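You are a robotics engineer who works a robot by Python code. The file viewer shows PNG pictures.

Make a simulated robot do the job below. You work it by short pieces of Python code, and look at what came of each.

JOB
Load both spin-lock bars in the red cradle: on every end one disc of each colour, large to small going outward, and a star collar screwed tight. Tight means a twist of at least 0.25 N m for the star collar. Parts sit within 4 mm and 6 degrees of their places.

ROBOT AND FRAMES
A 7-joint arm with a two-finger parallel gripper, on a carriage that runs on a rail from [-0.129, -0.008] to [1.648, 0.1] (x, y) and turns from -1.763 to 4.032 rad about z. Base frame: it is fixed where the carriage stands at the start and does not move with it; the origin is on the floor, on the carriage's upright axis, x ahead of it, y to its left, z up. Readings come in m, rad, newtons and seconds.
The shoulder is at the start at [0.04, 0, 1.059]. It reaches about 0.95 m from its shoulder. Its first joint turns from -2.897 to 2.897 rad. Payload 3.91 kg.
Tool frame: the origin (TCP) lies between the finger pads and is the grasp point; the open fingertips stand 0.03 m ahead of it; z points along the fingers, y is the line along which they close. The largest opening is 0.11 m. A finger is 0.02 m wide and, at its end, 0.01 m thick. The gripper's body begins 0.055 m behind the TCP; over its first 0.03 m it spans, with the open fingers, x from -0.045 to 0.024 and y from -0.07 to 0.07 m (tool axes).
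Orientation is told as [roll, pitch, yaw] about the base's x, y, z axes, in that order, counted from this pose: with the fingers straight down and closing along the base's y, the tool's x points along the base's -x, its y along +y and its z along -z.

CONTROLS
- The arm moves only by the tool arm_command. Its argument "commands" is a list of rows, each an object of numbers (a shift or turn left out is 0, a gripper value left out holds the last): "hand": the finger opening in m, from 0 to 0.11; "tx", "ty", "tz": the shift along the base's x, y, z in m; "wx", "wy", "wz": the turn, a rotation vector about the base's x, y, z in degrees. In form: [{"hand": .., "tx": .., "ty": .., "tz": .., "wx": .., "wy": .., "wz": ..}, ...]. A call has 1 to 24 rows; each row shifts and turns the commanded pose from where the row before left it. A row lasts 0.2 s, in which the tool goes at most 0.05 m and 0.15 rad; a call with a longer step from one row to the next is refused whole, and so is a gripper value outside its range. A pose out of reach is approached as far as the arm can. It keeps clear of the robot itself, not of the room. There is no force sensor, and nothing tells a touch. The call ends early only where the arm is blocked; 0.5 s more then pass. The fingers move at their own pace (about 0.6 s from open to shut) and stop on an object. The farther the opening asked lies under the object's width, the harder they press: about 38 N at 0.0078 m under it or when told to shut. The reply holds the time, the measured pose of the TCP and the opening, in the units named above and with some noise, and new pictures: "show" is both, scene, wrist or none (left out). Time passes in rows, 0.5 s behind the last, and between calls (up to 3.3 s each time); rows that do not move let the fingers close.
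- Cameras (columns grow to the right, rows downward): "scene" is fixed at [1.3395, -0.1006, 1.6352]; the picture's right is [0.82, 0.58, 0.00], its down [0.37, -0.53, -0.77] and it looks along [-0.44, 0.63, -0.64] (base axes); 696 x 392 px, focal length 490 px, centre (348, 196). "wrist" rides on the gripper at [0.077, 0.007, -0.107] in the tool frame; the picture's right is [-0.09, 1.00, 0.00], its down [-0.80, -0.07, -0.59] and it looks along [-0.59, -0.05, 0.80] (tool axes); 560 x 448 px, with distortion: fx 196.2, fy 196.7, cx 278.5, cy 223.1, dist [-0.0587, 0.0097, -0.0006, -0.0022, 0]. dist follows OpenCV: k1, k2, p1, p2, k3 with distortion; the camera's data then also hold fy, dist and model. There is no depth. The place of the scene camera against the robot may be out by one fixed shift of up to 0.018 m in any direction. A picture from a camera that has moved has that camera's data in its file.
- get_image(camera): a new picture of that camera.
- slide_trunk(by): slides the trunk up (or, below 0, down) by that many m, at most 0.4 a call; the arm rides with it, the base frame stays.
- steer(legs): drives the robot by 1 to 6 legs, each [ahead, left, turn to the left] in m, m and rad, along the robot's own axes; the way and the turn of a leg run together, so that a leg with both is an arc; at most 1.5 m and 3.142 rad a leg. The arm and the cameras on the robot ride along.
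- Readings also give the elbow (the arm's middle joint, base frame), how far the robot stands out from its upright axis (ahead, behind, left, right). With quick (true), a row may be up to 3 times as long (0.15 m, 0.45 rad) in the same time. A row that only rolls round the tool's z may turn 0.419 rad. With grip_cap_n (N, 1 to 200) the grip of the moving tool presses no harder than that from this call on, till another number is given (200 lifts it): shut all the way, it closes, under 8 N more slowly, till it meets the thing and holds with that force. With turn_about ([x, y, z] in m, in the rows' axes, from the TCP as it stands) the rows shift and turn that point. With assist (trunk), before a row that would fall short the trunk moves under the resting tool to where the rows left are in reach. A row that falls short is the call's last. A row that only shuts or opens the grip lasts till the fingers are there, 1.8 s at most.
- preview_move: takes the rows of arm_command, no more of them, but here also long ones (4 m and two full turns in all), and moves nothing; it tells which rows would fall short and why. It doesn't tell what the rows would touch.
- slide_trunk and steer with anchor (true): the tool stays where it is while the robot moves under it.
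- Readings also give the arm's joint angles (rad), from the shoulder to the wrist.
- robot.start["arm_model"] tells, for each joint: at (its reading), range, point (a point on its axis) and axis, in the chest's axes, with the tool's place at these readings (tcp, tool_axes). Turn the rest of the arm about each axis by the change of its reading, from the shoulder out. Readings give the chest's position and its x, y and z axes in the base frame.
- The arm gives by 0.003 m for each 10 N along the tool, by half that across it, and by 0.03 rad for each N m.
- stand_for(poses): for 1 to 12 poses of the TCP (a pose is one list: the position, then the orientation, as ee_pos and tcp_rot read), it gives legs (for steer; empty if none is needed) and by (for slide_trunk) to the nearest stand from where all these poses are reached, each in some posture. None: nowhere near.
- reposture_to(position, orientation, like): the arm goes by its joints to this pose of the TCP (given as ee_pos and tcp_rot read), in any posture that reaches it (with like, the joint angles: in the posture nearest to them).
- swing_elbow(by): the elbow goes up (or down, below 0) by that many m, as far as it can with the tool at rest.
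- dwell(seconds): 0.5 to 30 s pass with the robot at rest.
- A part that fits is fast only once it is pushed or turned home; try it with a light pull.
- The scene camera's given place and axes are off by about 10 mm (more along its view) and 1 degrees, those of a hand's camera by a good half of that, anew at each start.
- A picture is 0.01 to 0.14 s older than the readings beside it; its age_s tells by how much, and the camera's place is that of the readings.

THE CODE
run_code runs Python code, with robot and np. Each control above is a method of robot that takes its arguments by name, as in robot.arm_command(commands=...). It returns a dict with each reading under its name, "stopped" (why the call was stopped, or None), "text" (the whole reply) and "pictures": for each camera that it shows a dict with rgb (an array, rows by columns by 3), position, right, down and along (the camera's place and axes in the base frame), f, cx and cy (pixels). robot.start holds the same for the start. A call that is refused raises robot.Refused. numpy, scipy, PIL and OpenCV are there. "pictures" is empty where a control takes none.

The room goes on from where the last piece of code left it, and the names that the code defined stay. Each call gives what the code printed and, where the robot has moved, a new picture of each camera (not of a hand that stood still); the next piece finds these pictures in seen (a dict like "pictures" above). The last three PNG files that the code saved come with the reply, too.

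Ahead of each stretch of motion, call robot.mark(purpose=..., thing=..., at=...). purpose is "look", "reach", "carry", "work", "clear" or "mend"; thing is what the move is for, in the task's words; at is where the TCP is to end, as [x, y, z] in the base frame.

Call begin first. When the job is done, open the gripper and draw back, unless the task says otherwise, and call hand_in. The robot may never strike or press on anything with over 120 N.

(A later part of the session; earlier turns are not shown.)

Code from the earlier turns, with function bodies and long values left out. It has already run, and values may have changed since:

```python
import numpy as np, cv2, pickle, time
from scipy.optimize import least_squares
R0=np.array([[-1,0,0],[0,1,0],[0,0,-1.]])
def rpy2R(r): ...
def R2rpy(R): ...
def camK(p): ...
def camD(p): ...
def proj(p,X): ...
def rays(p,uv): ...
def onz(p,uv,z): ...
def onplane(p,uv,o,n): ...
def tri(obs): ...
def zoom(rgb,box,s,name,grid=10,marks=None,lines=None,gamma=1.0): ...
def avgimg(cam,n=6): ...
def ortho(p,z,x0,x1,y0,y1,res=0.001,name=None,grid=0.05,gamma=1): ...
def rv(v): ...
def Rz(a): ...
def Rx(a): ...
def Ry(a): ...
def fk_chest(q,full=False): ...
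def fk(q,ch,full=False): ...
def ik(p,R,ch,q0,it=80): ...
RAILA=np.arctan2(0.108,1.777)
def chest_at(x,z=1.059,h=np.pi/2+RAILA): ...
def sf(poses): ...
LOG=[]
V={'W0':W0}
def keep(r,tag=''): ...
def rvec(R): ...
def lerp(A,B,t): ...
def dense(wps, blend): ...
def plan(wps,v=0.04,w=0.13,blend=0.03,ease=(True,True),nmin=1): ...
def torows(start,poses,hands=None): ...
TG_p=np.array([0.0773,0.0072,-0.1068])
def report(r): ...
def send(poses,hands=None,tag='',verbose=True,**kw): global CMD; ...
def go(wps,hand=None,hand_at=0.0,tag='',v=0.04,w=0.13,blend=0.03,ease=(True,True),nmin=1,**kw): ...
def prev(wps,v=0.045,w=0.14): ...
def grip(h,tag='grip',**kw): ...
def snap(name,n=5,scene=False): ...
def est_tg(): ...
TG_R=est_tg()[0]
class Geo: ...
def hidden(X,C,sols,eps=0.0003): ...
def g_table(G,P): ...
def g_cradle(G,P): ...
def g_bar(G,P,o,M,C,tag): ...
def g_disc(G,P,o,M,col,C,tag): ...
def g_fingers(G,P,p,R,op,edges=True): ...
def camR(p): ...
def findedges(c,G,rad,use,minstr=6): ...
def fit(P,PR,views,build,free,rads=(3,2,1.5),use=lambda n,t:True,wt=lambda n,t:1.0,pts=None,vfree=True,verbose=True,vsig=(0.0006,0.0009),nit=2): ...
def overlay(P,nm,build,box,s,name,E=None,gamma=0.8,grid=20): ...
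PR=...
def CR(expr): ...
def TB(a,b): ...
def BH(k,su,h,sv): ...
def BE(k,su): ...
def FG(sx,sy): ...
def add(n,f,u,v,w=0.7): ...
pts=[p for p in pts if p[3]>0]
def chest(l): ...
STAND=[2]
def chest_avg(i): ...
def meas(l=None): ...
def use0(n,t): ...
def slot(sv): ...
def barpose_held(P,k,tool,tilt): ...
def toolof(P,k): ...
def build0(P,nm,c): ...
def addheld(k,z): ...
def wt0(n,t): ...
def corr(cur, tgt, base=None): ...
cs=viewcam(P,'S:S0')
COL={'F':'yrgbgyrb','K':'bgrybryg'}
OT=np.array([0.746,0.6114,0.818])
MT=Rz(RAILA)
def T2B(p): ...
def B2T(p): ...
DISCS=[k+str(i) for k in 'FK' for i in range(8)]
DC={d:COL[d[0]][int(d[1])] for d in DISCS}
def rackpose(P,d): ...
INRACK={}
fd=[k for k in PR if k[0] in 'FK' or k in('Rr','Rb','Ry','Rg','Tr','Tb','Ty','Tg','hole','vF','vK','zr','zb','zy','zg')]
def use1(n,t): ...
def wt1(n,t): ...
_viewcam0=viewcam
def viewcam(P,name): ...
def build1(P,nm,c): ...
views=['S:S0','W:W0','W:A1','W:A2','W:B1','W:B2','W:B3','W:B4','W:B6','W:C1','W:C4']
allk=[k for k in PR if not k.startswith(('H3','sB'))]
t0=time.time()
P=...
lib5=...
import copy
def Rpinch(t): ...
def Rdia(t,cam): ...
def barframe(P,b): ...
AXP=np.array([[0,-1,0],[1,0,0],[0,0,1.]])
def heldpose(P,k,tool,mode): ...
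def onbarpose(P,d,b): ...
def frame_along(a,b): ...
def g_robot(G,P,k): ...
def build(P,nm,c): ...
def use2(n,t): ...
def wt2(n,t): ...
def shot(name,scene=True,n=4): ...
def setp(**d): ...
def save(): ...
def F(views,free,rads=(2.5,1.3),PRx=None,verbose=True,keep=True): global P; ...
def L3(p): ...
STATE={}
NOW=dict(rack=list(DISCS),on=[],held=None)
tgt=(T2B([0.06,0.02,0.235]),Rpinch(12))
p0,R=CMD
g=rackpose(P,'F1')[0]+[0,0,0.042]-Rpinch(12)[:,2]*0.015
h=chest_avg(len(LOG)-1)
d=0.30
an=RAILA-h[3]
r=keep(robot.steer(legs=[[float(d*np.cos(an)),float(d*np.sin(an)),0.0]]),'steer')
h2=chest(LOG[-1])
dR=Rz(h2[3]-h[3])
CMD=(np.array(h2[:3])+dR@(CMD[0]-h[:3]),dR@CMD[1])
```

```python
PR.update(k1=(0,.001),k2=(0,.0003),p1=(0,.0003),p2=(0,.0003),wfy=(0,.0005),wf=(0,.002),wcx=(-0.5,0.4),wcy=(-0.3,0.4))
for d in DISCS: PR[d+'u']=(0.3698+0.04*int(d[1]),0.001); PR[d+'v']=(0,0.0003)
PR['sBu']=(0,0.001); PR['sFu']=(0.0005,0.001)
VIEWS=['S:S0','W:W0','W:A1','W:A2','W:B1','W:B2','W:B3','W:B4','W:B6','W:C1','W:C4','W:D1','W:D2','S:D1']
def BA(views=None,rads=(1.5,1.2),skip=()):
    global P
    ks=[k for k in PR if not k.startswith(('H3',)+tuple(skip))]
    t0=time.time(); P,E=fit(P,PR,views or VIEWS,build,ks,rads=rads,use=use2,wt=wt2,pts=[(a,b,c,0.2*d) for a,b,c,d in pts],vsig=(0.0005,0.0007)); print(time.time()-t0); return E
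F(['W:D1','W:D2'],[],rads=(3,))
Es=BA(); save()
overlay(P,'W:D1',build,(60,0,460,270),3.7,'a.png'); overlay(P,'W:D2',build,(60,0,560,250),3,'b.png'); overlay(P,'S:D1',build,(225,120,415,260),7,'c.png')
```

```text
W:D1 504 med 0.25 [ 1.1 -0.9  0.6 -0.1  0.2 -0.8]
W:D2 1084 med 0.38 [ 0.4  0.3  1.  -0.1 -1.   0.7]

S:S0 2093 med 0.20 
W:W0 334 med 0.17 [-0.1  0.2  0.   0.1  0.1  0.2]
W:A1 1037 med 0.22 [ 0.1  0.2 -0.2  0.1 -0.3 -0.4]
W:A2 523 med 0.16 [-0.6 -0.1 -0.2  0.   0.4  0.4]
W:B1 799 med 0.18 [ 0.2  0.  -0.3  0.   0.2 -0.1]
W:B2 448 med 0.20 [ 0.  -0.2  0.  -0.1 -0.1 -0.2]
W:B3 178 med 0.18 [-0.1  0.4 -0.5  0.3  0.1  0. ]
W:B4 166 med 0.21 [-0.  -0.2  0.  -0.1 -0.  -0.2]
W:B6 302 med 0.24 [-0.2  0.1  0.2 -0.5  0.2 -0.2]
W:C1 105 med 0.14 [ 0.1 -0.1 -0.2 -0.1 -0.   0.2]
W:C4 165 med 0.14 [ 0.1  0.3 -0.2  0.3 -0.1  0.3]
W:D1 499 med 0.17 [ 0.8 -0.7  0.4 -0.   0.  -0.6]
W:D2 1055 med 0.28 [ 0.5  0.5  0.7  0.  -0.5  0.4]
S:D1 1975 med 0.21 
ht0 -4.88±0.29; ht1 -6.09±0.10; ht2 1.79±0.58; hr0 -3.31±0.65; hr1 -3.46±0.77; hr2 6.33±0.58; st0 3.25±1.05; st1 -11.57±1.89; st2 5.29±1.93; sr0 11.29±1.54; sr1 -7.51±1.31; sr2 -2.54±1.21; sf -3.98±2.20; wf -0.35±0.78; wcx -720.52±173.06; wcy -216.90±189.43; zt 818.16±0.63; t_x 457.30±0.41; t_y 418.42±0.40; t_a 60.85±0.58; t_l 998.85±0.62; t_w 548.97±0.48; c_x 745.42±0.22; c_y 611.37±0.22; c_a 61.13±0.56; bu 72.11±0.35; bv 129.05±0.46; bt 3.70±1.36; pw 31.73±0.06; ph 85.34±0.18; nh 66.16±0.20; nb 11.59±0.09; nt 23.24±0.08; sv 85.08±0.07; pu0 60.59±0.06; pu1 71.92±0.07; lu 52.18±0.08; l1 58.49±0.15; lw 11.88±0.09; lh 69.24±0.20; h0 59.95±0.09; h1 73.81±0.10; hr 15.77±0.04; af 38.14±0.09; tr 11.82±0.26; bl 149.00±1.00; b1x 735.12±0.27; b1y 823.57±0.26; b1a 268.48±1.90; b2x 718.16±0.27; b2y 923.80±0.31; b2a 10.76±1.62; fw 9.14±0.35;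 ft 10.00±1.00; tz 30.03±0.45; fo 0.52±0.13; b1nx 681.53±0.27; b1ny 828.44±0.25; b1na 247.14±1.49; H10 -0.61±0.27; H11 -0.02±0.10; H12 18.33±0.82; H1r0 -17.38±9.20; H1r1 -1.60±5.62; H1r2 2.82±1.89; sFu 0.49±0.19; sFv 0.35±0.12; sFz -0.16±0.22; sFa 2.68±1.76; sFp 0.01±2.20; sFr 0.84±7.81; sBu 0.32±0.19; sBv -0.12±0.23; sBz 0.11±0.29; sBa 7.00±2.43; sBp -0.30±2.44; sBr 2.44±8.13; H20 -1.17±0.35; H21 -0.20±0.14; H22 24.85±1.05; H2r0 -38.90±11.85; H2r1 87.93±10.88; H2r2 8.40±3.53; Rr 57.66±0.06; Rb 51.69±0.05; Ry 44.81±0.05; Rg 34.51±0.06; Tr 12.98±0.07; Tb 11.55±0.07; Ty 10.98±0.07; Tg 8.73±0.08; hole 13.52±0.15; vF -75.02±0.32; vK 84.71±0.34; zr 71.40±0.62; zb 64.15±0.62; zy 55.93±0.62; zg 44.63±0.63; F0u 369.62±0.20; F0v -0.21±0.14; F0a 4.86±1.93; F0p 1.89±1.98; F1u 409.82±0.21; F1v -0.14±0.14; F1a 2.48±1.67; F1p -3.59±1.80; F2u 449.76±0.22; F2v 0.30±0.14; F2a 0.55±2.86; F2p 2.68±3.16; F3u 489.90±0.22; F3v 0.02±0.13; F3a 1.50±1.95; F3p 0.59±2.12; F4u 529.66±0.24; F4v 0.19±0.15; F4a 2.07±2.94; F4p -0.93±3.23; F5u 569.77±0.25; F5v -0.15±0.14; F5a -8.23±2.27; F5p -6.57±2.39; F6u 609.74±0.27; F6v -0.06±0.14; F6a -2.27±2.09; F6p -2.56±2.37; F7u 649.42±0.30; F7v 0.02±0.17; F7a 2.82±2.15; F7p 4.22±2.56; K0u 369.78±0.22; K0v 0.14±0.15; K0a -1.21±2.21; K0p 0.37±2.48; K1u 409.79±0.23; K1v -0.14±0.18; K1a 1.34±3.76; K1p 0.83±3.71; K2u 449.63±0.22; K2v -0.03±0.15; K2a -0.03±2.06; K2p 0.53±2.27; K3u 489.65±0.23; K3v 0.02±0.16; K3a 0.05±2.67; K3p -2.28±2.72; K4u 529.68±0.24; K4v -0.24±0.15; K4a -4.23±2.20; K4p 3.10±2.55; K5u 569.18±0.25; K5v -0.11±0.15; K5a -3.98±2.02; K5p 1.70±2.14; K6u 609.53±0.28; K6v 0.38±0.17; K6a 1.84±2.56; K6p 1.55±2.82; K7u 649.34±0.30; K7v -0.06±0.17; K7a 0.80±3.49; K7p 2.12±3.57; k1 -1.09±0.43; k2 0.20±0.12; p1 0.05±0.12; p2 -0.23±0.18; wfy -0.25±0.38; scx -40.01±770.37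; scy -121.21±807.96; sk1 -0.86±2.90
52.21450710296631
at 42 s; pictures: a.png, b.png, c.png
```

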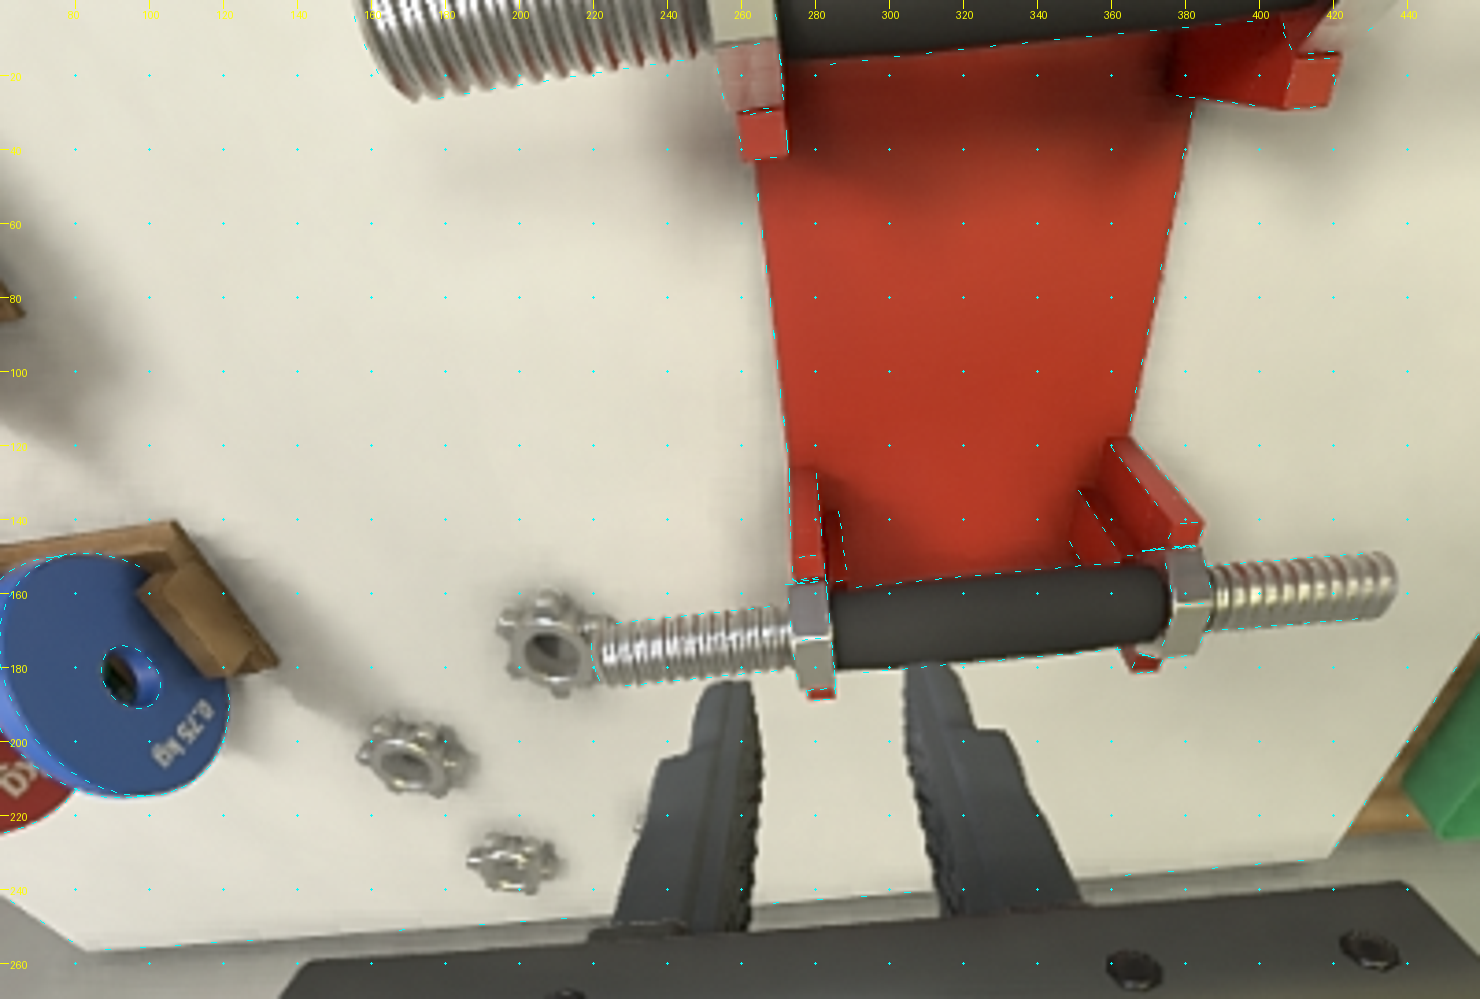

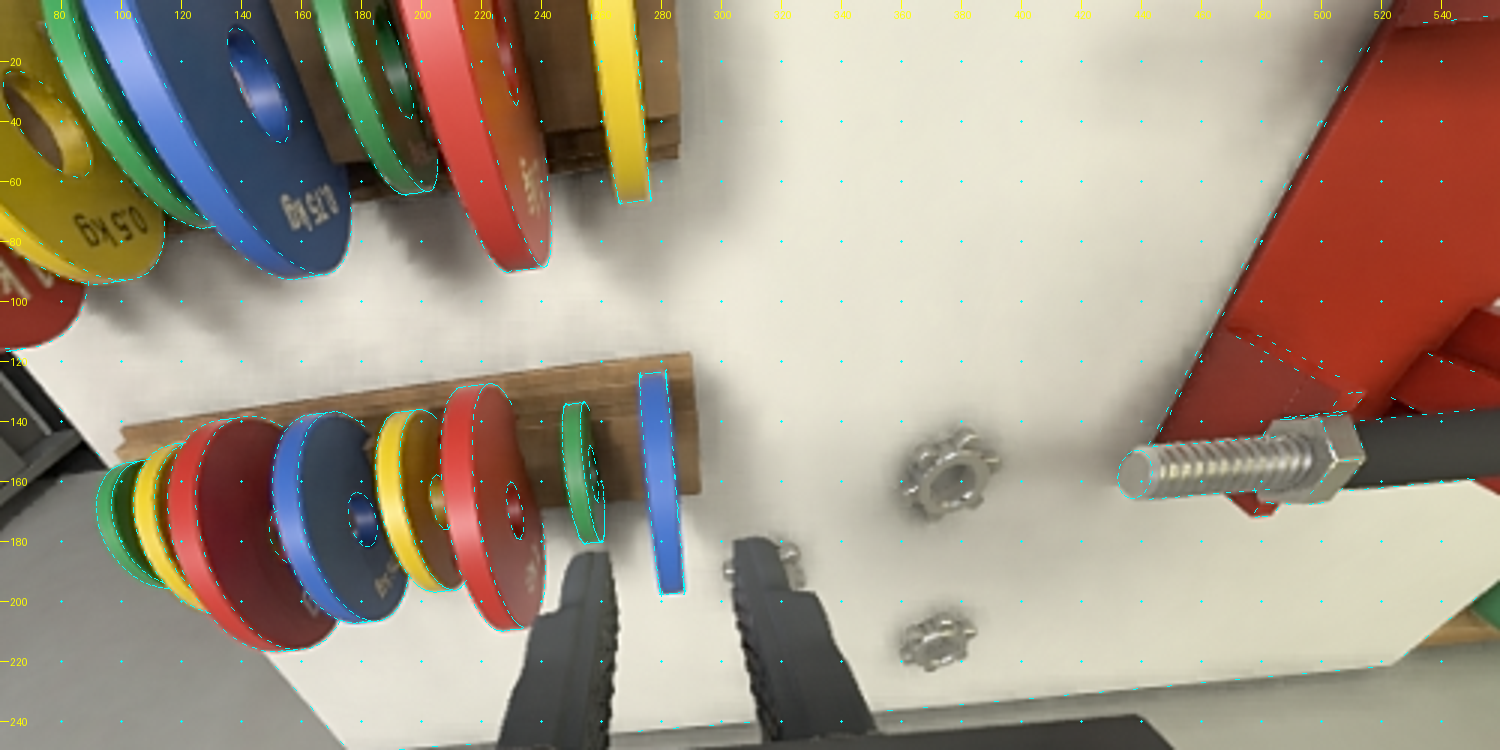

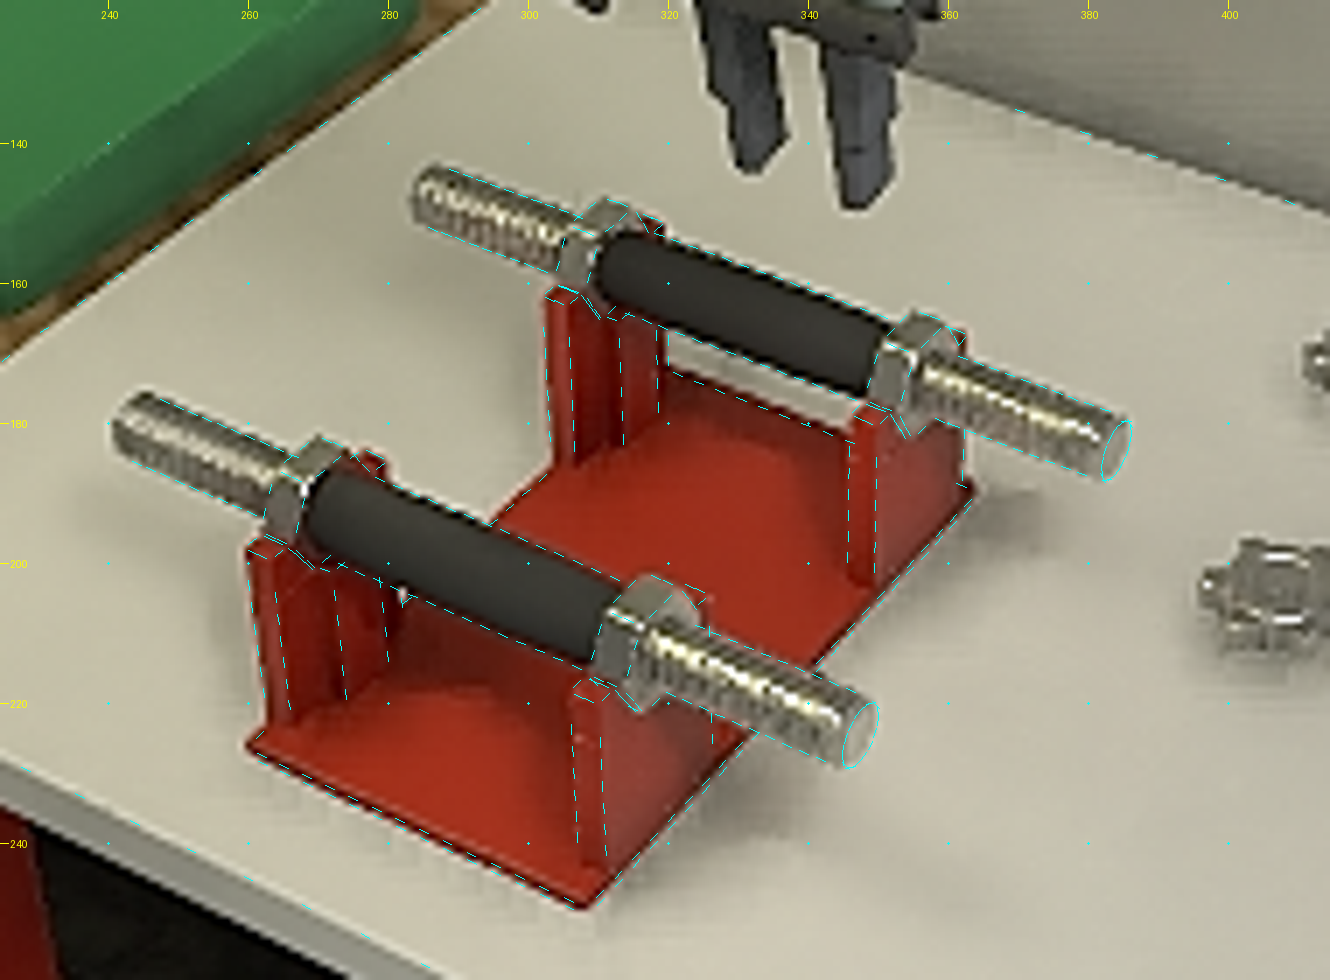

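```python
def check_disc(nm,d):
    # refit the disc freely; tells how far it lies from the model
    PR2=dict(PR); PR2.update({d+'u':(P[d+'u'],0.004),d+'v':(P[d+'v'],0.003),d+'a':(P[d+'a'],0.03),d+'p':(P[d+'p'],0.03)})
    F(['W:'+nm],[],verbose=False)
    P2,E=F(['W:'+nm],[d+k for k in 'uvap'],PRx=PR2,verbose=False,keep=False)
    c=viewcam(P2,'W:'+nm); G=Geo(); g_disc(G,P2,*rackpose(P2,d),DC[d],c['position'],'d'); G.sol=build(P2,'W:'+nm,c).sol
    e=findedges(c,G,1.2,lambda t:t!='do'); frac=len(e['i'])/max(1,(e['vis']&(np.array(G.tag)!='do')).sum())
    dl=np.array([P2[d+k]-P[d+k] for k in 'uvap'])*1e3
    print('check',nm,d,'shift',np.round(dl,1),'edges found %.2f of'%frac,e['vis'].sum(),'view corr',np.round([P['v_%s_%d'%(nm,i)]*1e3 for i in range(6)],1))
    return frac>0.6 and abs(dl[0])<1.5 and abs(dl[1])<1.5
def pinch_pose(d,t=12):
    R=Rpinch(t); return rackpose(P,d)[0]+[0,0,0.042]-R[:,2]*0.015,R
d='F1'; g,R=pinch_pose(d)
go([(g-R[:,2]*0.085,R),(g-R[:,2]*0.043,R)],v=[0.04,0.022],blend=0.03); shot(d+'a',scene=False)
if check_disc(d+'a',d):
    go([(g,R)],v=0.014); shot(d+'b',scene=False); check_disc(d+'b',d)
    tp,tR=toolof(P,d+'b'); print('disc in tool',tR.T@(rackpose(P,d)[0]-tp))
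    overlay(P,'W:'+d+'b',build,(0,0,560,270),2.7,'a.png')
```

```text
t 43.5 stop None p [1.1593 0.5483 0.9869] err mm [-1.  -1.  -1.2] rot err mrad [-2.9  1.3 -6.4] open 0.0293 q [0.717, 0.3, 0.494, 2.089, -0.138, 0.593, -0.197] chest z 1.0588
check F1a F1 shift [-0.9  0.1  2.4 15.3] edges found 0.97 of 60 view corr [ 0.3 -0.   0.2  0.3 -0.8 -0.3]
t 44.9 stop None p [1.159  0.5603 0.9434] err mm [-0.8  2.1 -2.6] rot err mrad [-2.6  1.2 -7.6] open 0.0293 q [0.648, 0.401, 0.435, 2.087, -0.213, 0.497, -0.129] chest z 1.0588
check F1b F1 shift [-0.4  0.2 -3.   1.9] edges found 0.89 of 54 view corr [-0.1 -0.2  0.8 -0.2 -0.8  0.2]
disc in tool [ 0.0102 -0.0008  0.0539]
at 45 s; pictures: scene, wrist, a.png
```

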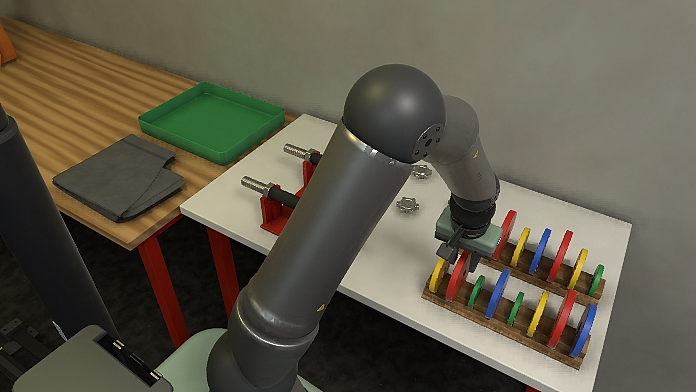

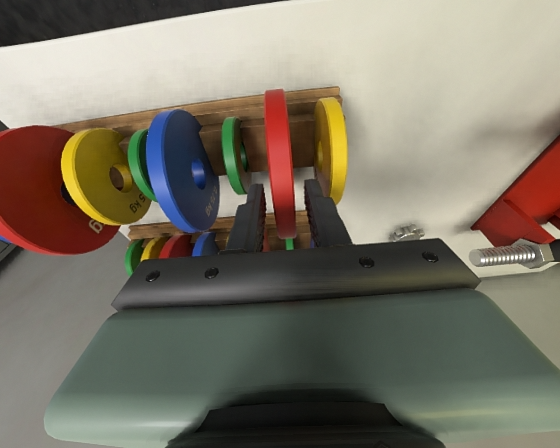

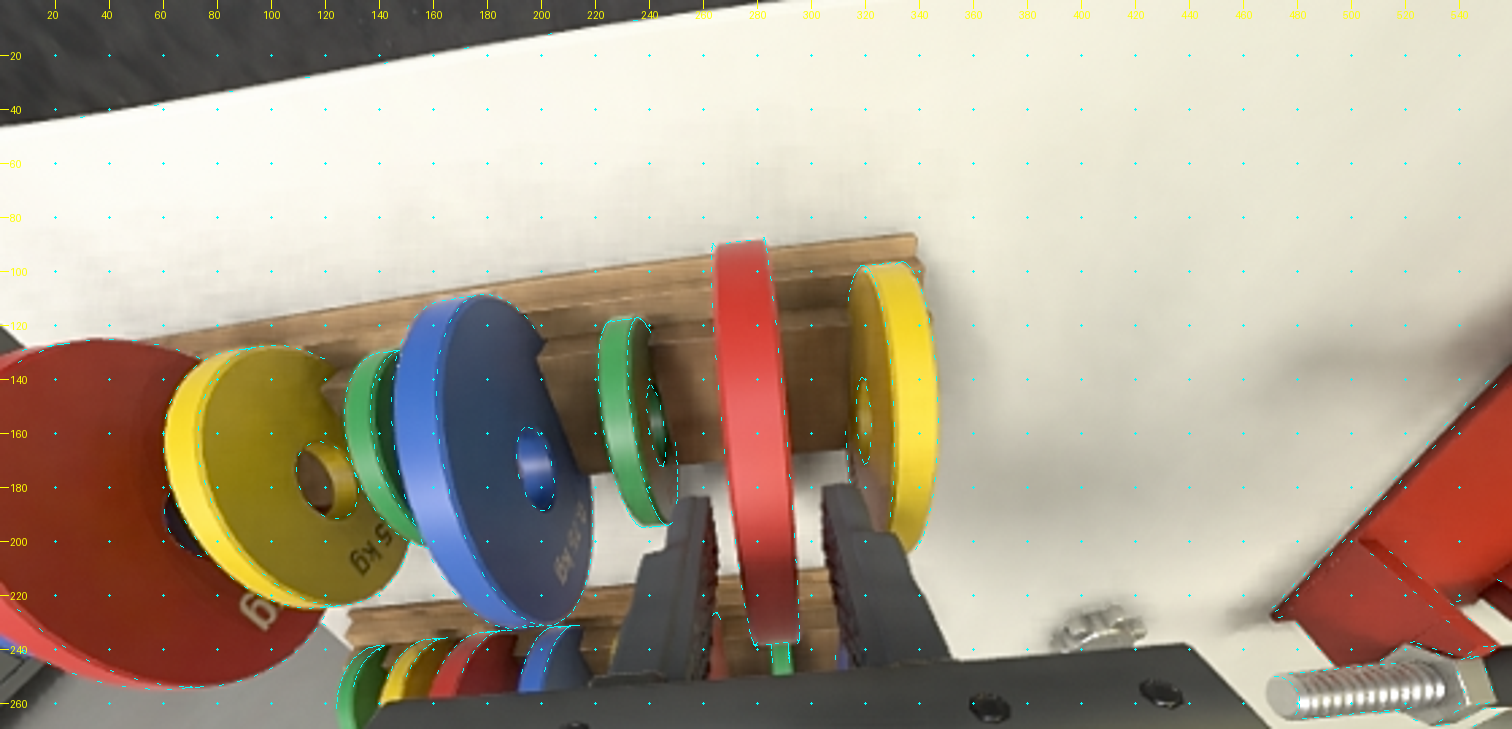

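```python
def rebase(gain=0.5):
    global CMD
    CMD=lerp(CMD,meas(),gain)
def sethold(d,mode,nm,key):
    tp,tR=toolof(P,nm); o,M=rackpose(P,d); x=tR.T@(o-tp)
    if mode=='pinch': setp(**{key+'0':(x[0],.0006),key+'1':(0,.0002),key+'2':(x[2],.0006),key+'a':(0,.004),key+'b':(0,.004)})
    else: setp(**{key+'0':(x[0],.001),key+'1':(0,.0002),key+'2':(x[2],.0006),key+'a':(0,.02),key+'b':(0,.01)})
    NOW['held']=(d,mode,key); 
    if d in NOW['rack']: NOW['rack'].remove(d)
    print('held',x)
def hkeys(): return [NOW['held'][2]+k for k in '012ab']
def tool_for(o,R):
    k=NOW['held'][2]; return o-R@np.array([P[k+'0'],P[k+'1'],P[k+'2']]),R
def relbar(nm,b,Pq=None):
    Pq=Pq or P; d,mode,key=STATE[nm]['held']; o,M=heldpose(Pq,key,toolof(Pq,nm),mode); ob,Mb=barframe(Pq,b)
    x=Mb.T@(o-ob); ax=Mb.T@M[:,0]; ax*=np.sign(ax[0]); return x,ax
rebase(0.7)
grip(0.0); shot(d+'c',scene=False); F(['W:'+d+'c'],[]); sethold(d,'pinch',d+'c','h'+d)
b,su='F',1; ob,Mb=barframe(P,b); Rt=Rz(P['sFa'])@Rpinch(12)
ustop=P['bl']+P['Tr']/2+0.008; pre=tool_for(ob+Mb[:,0]*su*ustop,Rt)
robot.mark(purpose='carry',thing='red disc onto the right end of the front bar',at=L3(tool_for(ob+Mb[:,0]*su*0.0805,Rt)[0]))
p0,R=CMD
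go([(p0+[0,0,0.1],R),(p0+MT@[-0.10,0,0.11],R),(pre[0]+Mb[:,0]*su*0.035,Rt),pre],v=[0.028,0.04,0.04,0.012],blend=[0.015,0.04,0.02]); shot(d+'d')
F(['W:'+d+'d'],hkeys()); print('rel bar',relbar(d+'d',b))
overlay(P,'W:'+d+'d',build,(200,20,560,270),4,'a.png')
```

```text
t 45.5 stop None p [1.1593 0.5601 0.9435] err mm [ 0.   0.5 -0.7] rot err mrad [-0.6 -1.1  0.5] open 0.0136 q [0.648, 0.401, 0.435, 2.087, -0.215, 0.497, -0.131] chest z 1.0588
W:F1c 688 med 0.42 [-0.1 -0.4  1.   0.3 -1.4 -0.3]

held [ 0.0099 -0.0004  0.0542]
t 48.9 stop None p [0.9163 0.5365 0.9592] err mm [1.9 0.9 0.8] rot err mrad [-5.2 -1.2 -3.1] open 0.0136 q [0.141, 0.342, 0.518, 2.136, -0.44, 0.548, 0.641] chest z 1.0592
W:F1d 748 med 0.30 [ 0.4  0.1  0.8  0.5 -0.6  0.1]
hF10 9.86±0.09; hF11 -0.03±0.13; hF12 54.28±0.20; hF1a -0.70±2.69; hF1b -1.51±1.96
rel bar (array([0.166 , 0.0006, 0.0016]), array([ 1.    , -0.0021,  0.0025]))
at 49 s; pictures: scene, wrist, a.png
```

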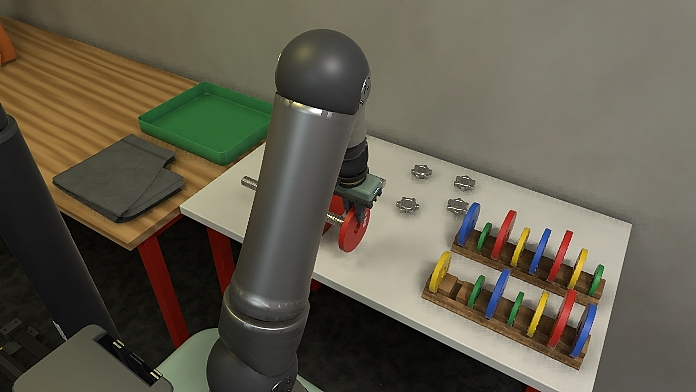

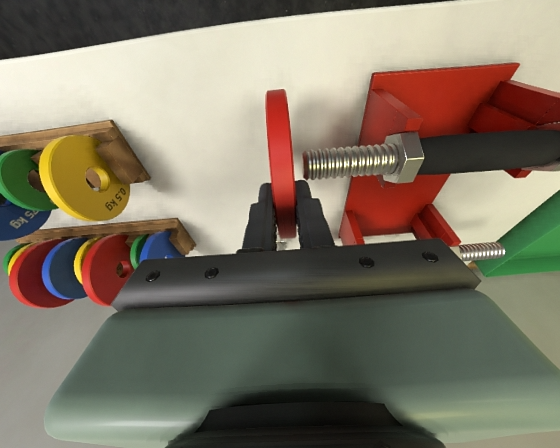

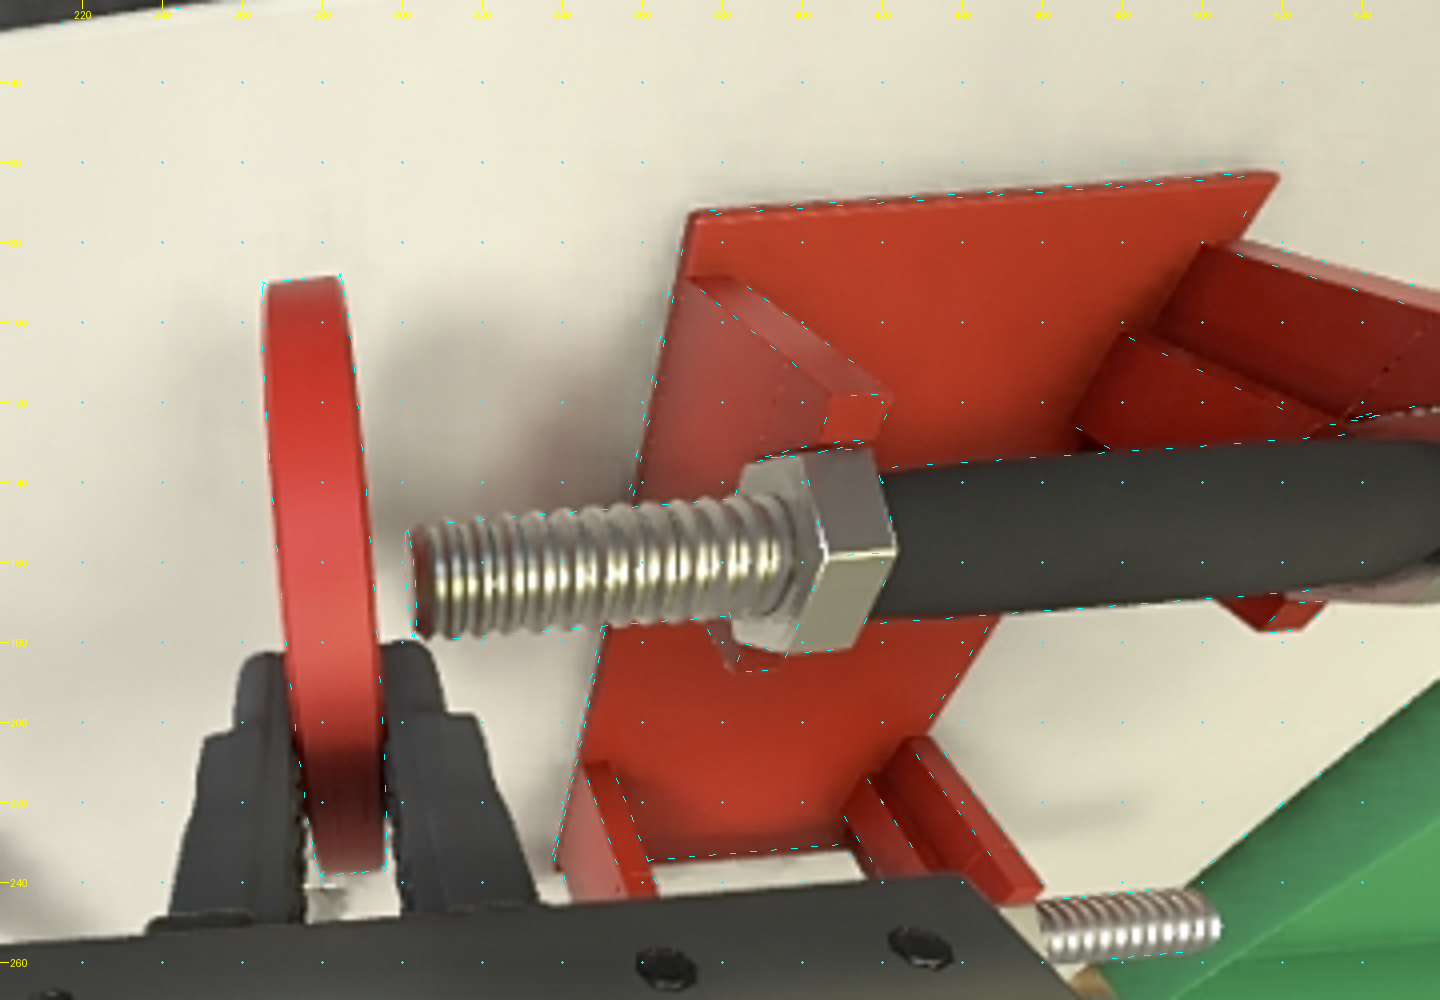

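```python
for k in V: V[k]['tool']=meas(LOG[V[k]['log']])
VIEWS+=['W:F1a','W:F1b','W:F1d']; PR['bl']=(0.148,0.001)
Es=BA(); print('rel bar',relbar(d+'d',b)); save()
overlay(P,'W:'+d+'d',build,(250,80,430,245),8,'a.png',Es['W:F1d'])
zoom(V['F1d']['rgb'],(250,130,350,200),14,'b.png')
```

```text
S:S0 2096 med 0.21 
W:W0 334 med 0.16 [-0.2  0.2  0.   0.1  0.1  0.3]
W:A1 1036 med 0.22 [ 0.1  0.3 -0.3  0.2 -0.1 -0.2]
W:A2 524 med 0.15 [-0.7 -0.3 -0.2 -0.1  0.6  0.4]
W:B1 794 med 0.18 [ 0.1 -0.  -0.4  0.1  0.7  0.2]
W:B2 442 med 0.20 [-0.  -0.2 -0.  -0.1 -0.  -0.3]
W:B3 179 med 0.19 [-0.1  0.3 -0.6  0.2  0.  -0. ]
W:B4 157 med 0.19 [-0.  -0.2 -0.1 -0.2 -0.1 -0.2]
W:B6 299 med 0.23 [-0.2  0.1  0.1 -0.5  0.2 -0.1]
W:C1 106 med 0.15 [ 0.1 -0.2 -0.2 -0.1 -0.   0.1]
W:C4 160 med 0.14 [ 0.   0.3 -0.2  0.3 -0.   0.2]
W:D1 492 med 0.18 [ 0.7 -0.7  0.2 -0.1  0.3 -0.5]
W:D2 1057 med 0.27 [ 0.2  0.6  0.5 -0.2 -0.1  0.3]
S:D1 1979 med 0.21 
W:F1a 951 med 0.27 [ 0.2 -0.   0.   0.3 -0.5 -0.5]
W:F1b 642 med 0.32 [-0.  -0.1  0.5  0.  -0.4  0.3]
W:F1d 746 med 0.23 [ 0.2  0.2  0.5  0.5 -0.3 -0.1]
ht0 -4.76±0.24; ht1 -6.00±0.09; ht2 1.73±0.44; hr0 -3.67±0.57; hr1 -3.61±0.69; hr2 5.78±0.52; st0 3.99±0.97; st1 -12.26±1.81; st2 5.17±1.85; sr0 11.24±1.50; sr1 -7.40±1.28; sr2 -2.35±1.17; sf -3.16±2.09; wf 0.26±0.70; wcx -478.94±150.63; wcy -244.45±162.28; zt 817.99±0.49; t_x 457.31±0.39; t_y 418.33±0.36; t_a 60.88±0.51; t_l 998.81±0.59; t_w 549.00±0.45; c_x 745.45±0.19; c_y 611.36±0.20; c_a 61.33±0.52; bu 72.11±0.35; bv 129.05±0.46; bt 3.23±1.23; pw 31.73±0.05; ph 85.37±0.17; nh 66.19±0.19; nb 11.59±0.09; nt 23.24±0.08; sv 85.05±0.06; pu0 60.59±0.06; pu1 71.91±0.06; lu 52.17±0.08; l1 58.55±0.15; lw 11.89±0.09; lh 69.30±0.19; h0 59.97±0.08; h1 73.87±0.10; hr 15.78±0.03; af 38.11±0.08; tr 11.90±0.25;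 bl 148.00±0.99; b1x 735.15±0.24; b1y 823.53±0.24; b1a 268.51±1.90; b2x 718.15±0.24; b2y 923.77±0.28; b2a 10.50±1.62; fw 9.09±0.32; ft 10.00±1.00; tz 30.02±0.41; fo 0.52±0.12; b1nx 681.53±0.24; b1ny 828.39±0.23; b1na 246.92±1.47; H10 -0.52±0.25; H11 -0.03±0.11; H12 18.55±0.74; H1r0 -19.02±9.42; H1r1 2.62±7.86; H1r2 3.11±1.91; sFu 0.46±0.16; sFv 0.38±0.09; sFz -0.08±0.18; sFa 2.33±1.41; sFp 0.29±1.82; sFr 1.06±7.13; sBu 0.28±0.19; sBv 0.01±0.20; sBz 0.05±0.25; sBa 8.24±2.27; sBp -0.41±2.20; sBr -6.11±7.08; H20 -1.20±0.33; H21 -0.26±0.14; H22 24.81±0.99; H2r0 -39.90±12.04; H2r1 86.03±11.01; H2r2 10.17±3.56; Rr 57.64±0.05; Rb 51.72±0.05; Ry 44.86±0.04; Rg 34.42±0.04; Tr 13.10±0.05; Tb 11.28±0.06; Ty 10.86±0.06; Tg 8.56±0.06; hole 13.46±0.12; vF -74.85±0.29; vK 85.04±0.30; zr 70.87±0.46; zb 63.80±0.46; zy 55.38±0.46; zg 44.21±0.47; F0u 369.73±0.17; F0v -0.14±0.13; F0a 6.06±1.49; F0p 2.48±1.61; F1u 409.78±0.17; F1v -0.03±0.13; F1a 1.21±1.26; F1p -3.99±1.48; F2u 449.77±0.18; F2v 0.31±0.12; F2a 3.67±2.16; F2p 4.37±2.51; F3u 489.92±0.19; F3v 0.13±0.12; F3a 2.05±1.45; F3p 2.63±1.62; F4u 529.78±0.21; F4v 0.14±0.13; F4a 5.81±2.68; F4p 0.86±3.00; F5u 569.88±0.22; F5v -0.16±0.12; F5a -11.55±1.96; F5p -8.56±2.18; F6u 609.99±0.24; F6v -0.06±0.13; F6a -5.37±1.92; F6p -4.67±2.22; F7u 649.50±0.27; F7v -0.22±0.14; F7a 4.18±2.13; F7p 6.79±2.49; K0u 369.75±0.19; K0v 0.02±0.15; K0a -1.91±2.16; K0p 0.01±2.40; K1u 409.64±0.19; K1v -0.08±0.16; K1a 2.59±3.28; K1p 3.29±3.27; K2u 449.59±0.19; K2v 0.13±0.14; K2a -0.56±1.94; K2p -0.70±2.12; K3u 489.67±0.21; K3v 0.11±0.15; K3a 0.33±2.64; K3p -1.64±2.72; K4u 529.65±0.21; K4v -0.30±0.14; K4a -6.00±2.06; K4p 3.60±2.37; K5u 569.26±0.23; K5v -0.06±0.14; K5a -3.63±1.91; K5p 1.59±2.03; K6u 609.52±0.25; K6v 0.31±0.15; K6a 2.21±2.49; K6p 3.99±2.76; K7u 649.38±0.28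; K7v -0.16±0.16; K7a -0.07±3.41; K7p 3.17±3.46; k1 -1.09±0.38; k2 0.30±0.11; p1 -0.01±0.10; p2 -0.18±0.16; wfy -0.14±0.36; scx -74.34±754.49; scy 110.26±787.31; sk1 -1.06±2.74; hF10 9.90±0.22; hF11 -0.02±0.13; hF12 54.25±0.43; hF1a -0.99±2.68; hF1b -1.88±2.01
57.9832866191864
rel bar (array([0.1658, 0.0007, 0.0015]), array([ 1.    , -0.0018,  0.0029]))
at 49 s; pictures: a.png, b.png
```

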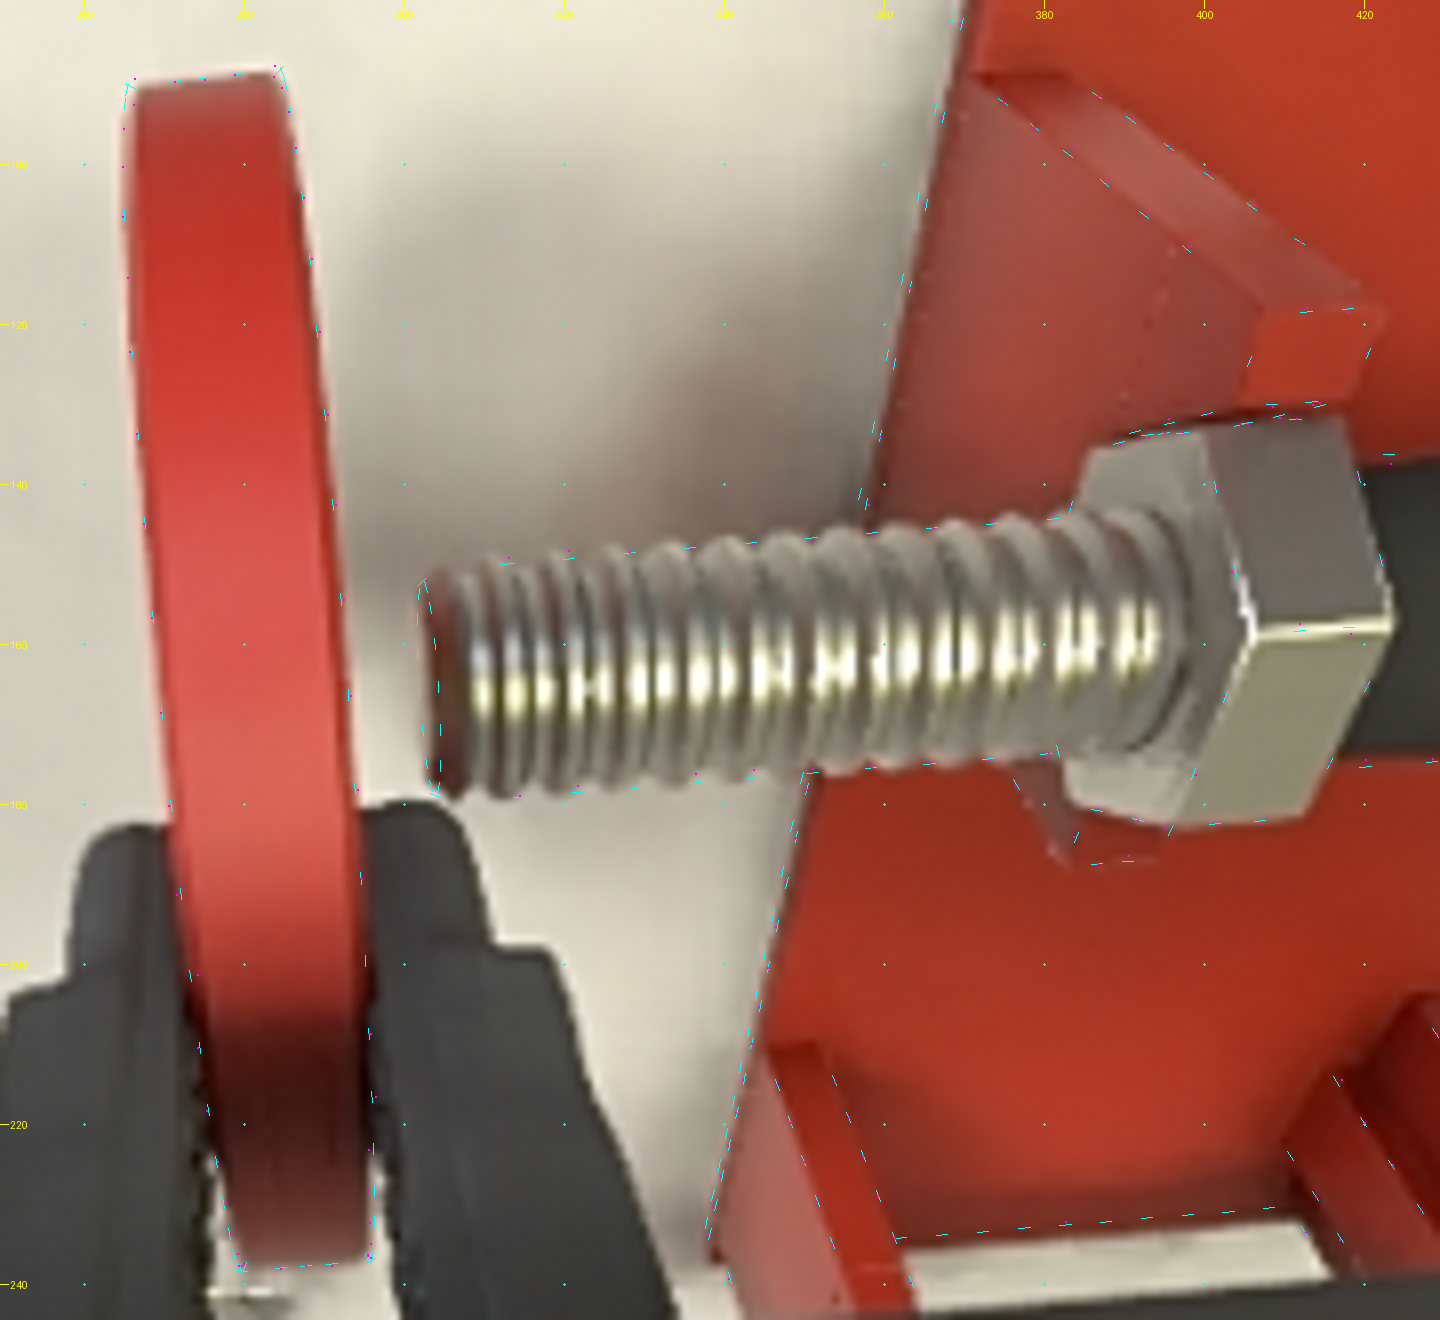

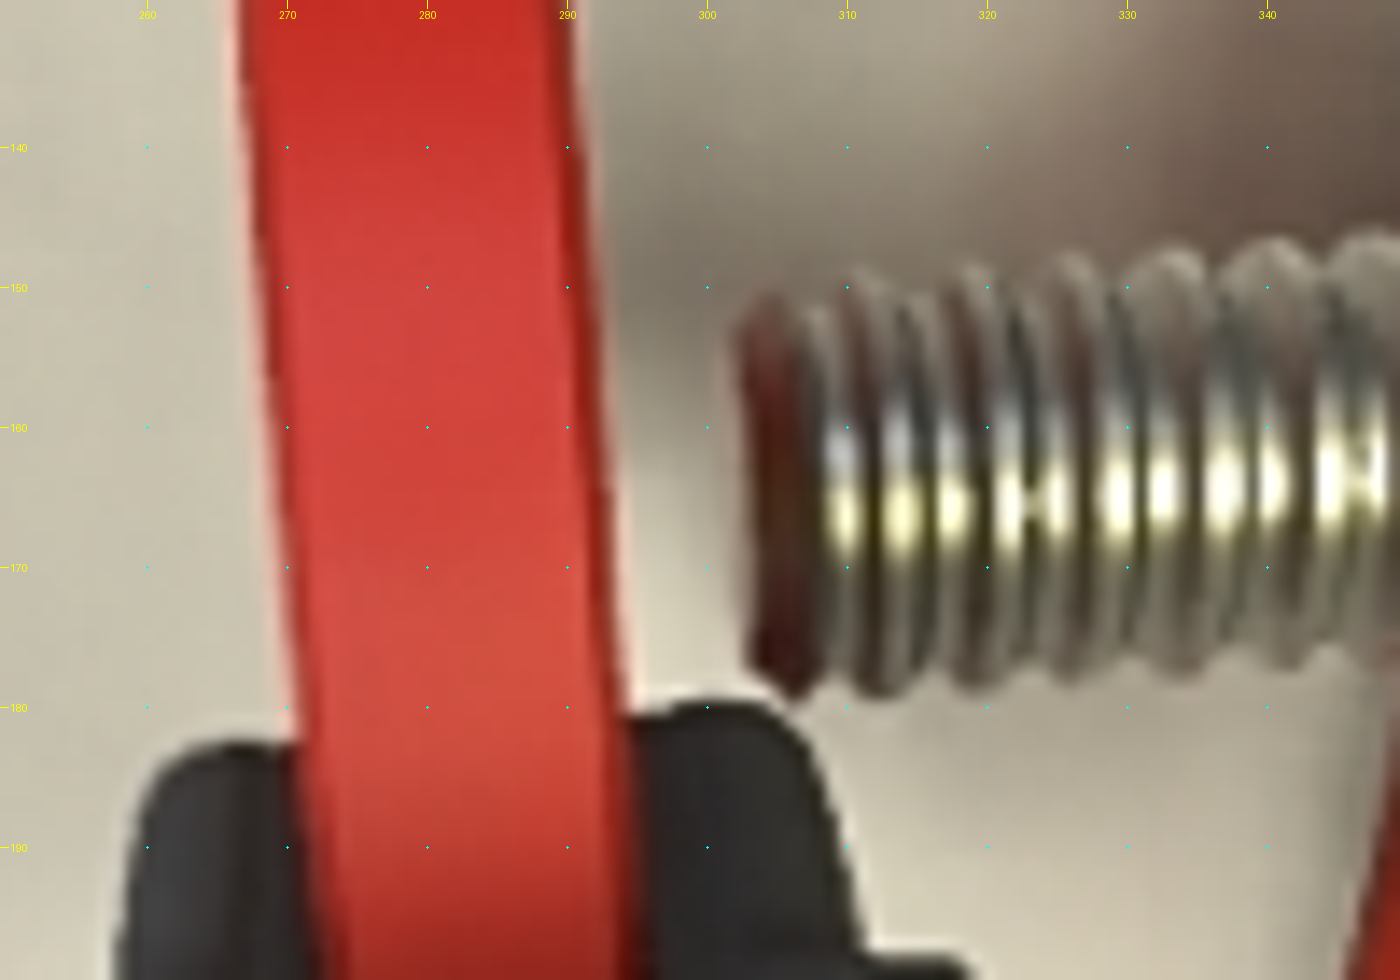

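```python
def slide(nm,b,su,us,gain=1.0,zt=0.0,ncorr=1,tag='slide',**kw):
    # rows along the bar: us = disc centre positions (|u|); the side error seen in nm is taken out over the first rows
    x,ax=relbar(nm,b); ob,Mb=barframe(P,b); p0,R=CMD; poses=[]
    for i,u in enumerate(us):
        f=gain*min(1,(i+1)/ncorr); poses.append((p0+Mb@np.array([su*u-x[0],-f*x[1],-f*(x[2]-zt)]),R))
    return send(poses,None,tag,**kw)
def look(nm,b,box=None):
    shot(nm,scene=False); F(['W:'+nm],hkeys(),verbose=False); x,ax=relbar(nm,b); k=NOW['held'][2]
    print(nm,'rel bar mm',np.round(x*1e3,1),'axis mrad',np.round(ax[1:]*1e3,0),'in hand',np.round([P[k+j]*1e3 for j in '012ab'],1),'vc',np.round([P['v_%s_%d'%(nm,i)]*1e3 for i in range(6)],1))
    return x
slide(d+'d',b,su,[0.163,0.160,0.1572],ncorr=2); x=look(d+'e',b)
```

```text
t 49.8 stop None p [0.9079 0.5348 0.9572] err mm [2.  0.3 0.3] rot err mrad [-4.4 -0.7 -3.9] open 0.0136 q [0.115, 0.347, 0.511, 2.136, -0.452, 0.545, 0.672] chest z 1.0592
F1e rel bar mm [157.   -1.4  -1. ] axis mrad [-2.  2.] in hand [ 9.9 -0.  54.2 -0.9 -2.3] vc [ 0.  -0.7 -0.1  0.1 -0.4  0.5]
at 50 s; pictures: scene, wrist
```

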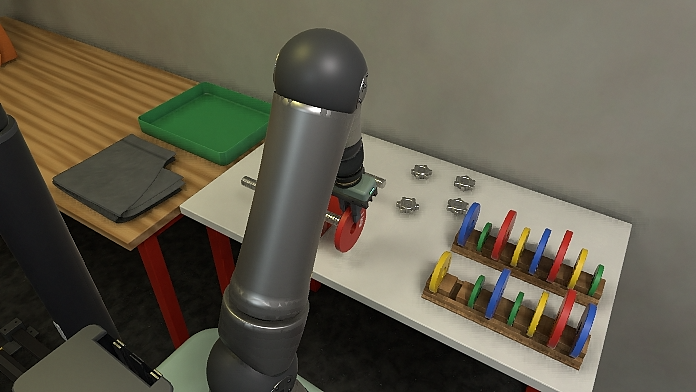

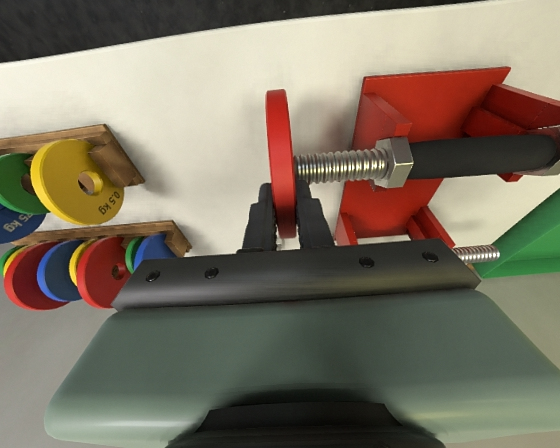

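```python
slide(d+'e',b,su,[0.1562,0.1545,0.1528,0.1513],gain=0.7,ncorr=2); x=look(d+'f',b)
overlay(P,'W:'+d+'f',build,(240,80,420,245),7,'a.png')
```

```text
t 50.9 stop None p [0.9041 0.5345 0.9569] err mm [ 4.  -0.6 -0.7] rot err mrad [-4.7 -2.4 -4.5] open 0.0136 q [0.099, 0.351, 0.508, 2.131, -0.457, 0.55, 0.688] chest z 1.0593
F1f rel bar mm [153.4  -0.8  -0.7] axis mrad [-3.  4.] in hand [ 9.9 -0.  54.2 -0.7 -1.3] vc [-0.   0.   0.6  0.4 -0.4  0.3]
at 51 s; pictures: scene, wrist, a.png
```

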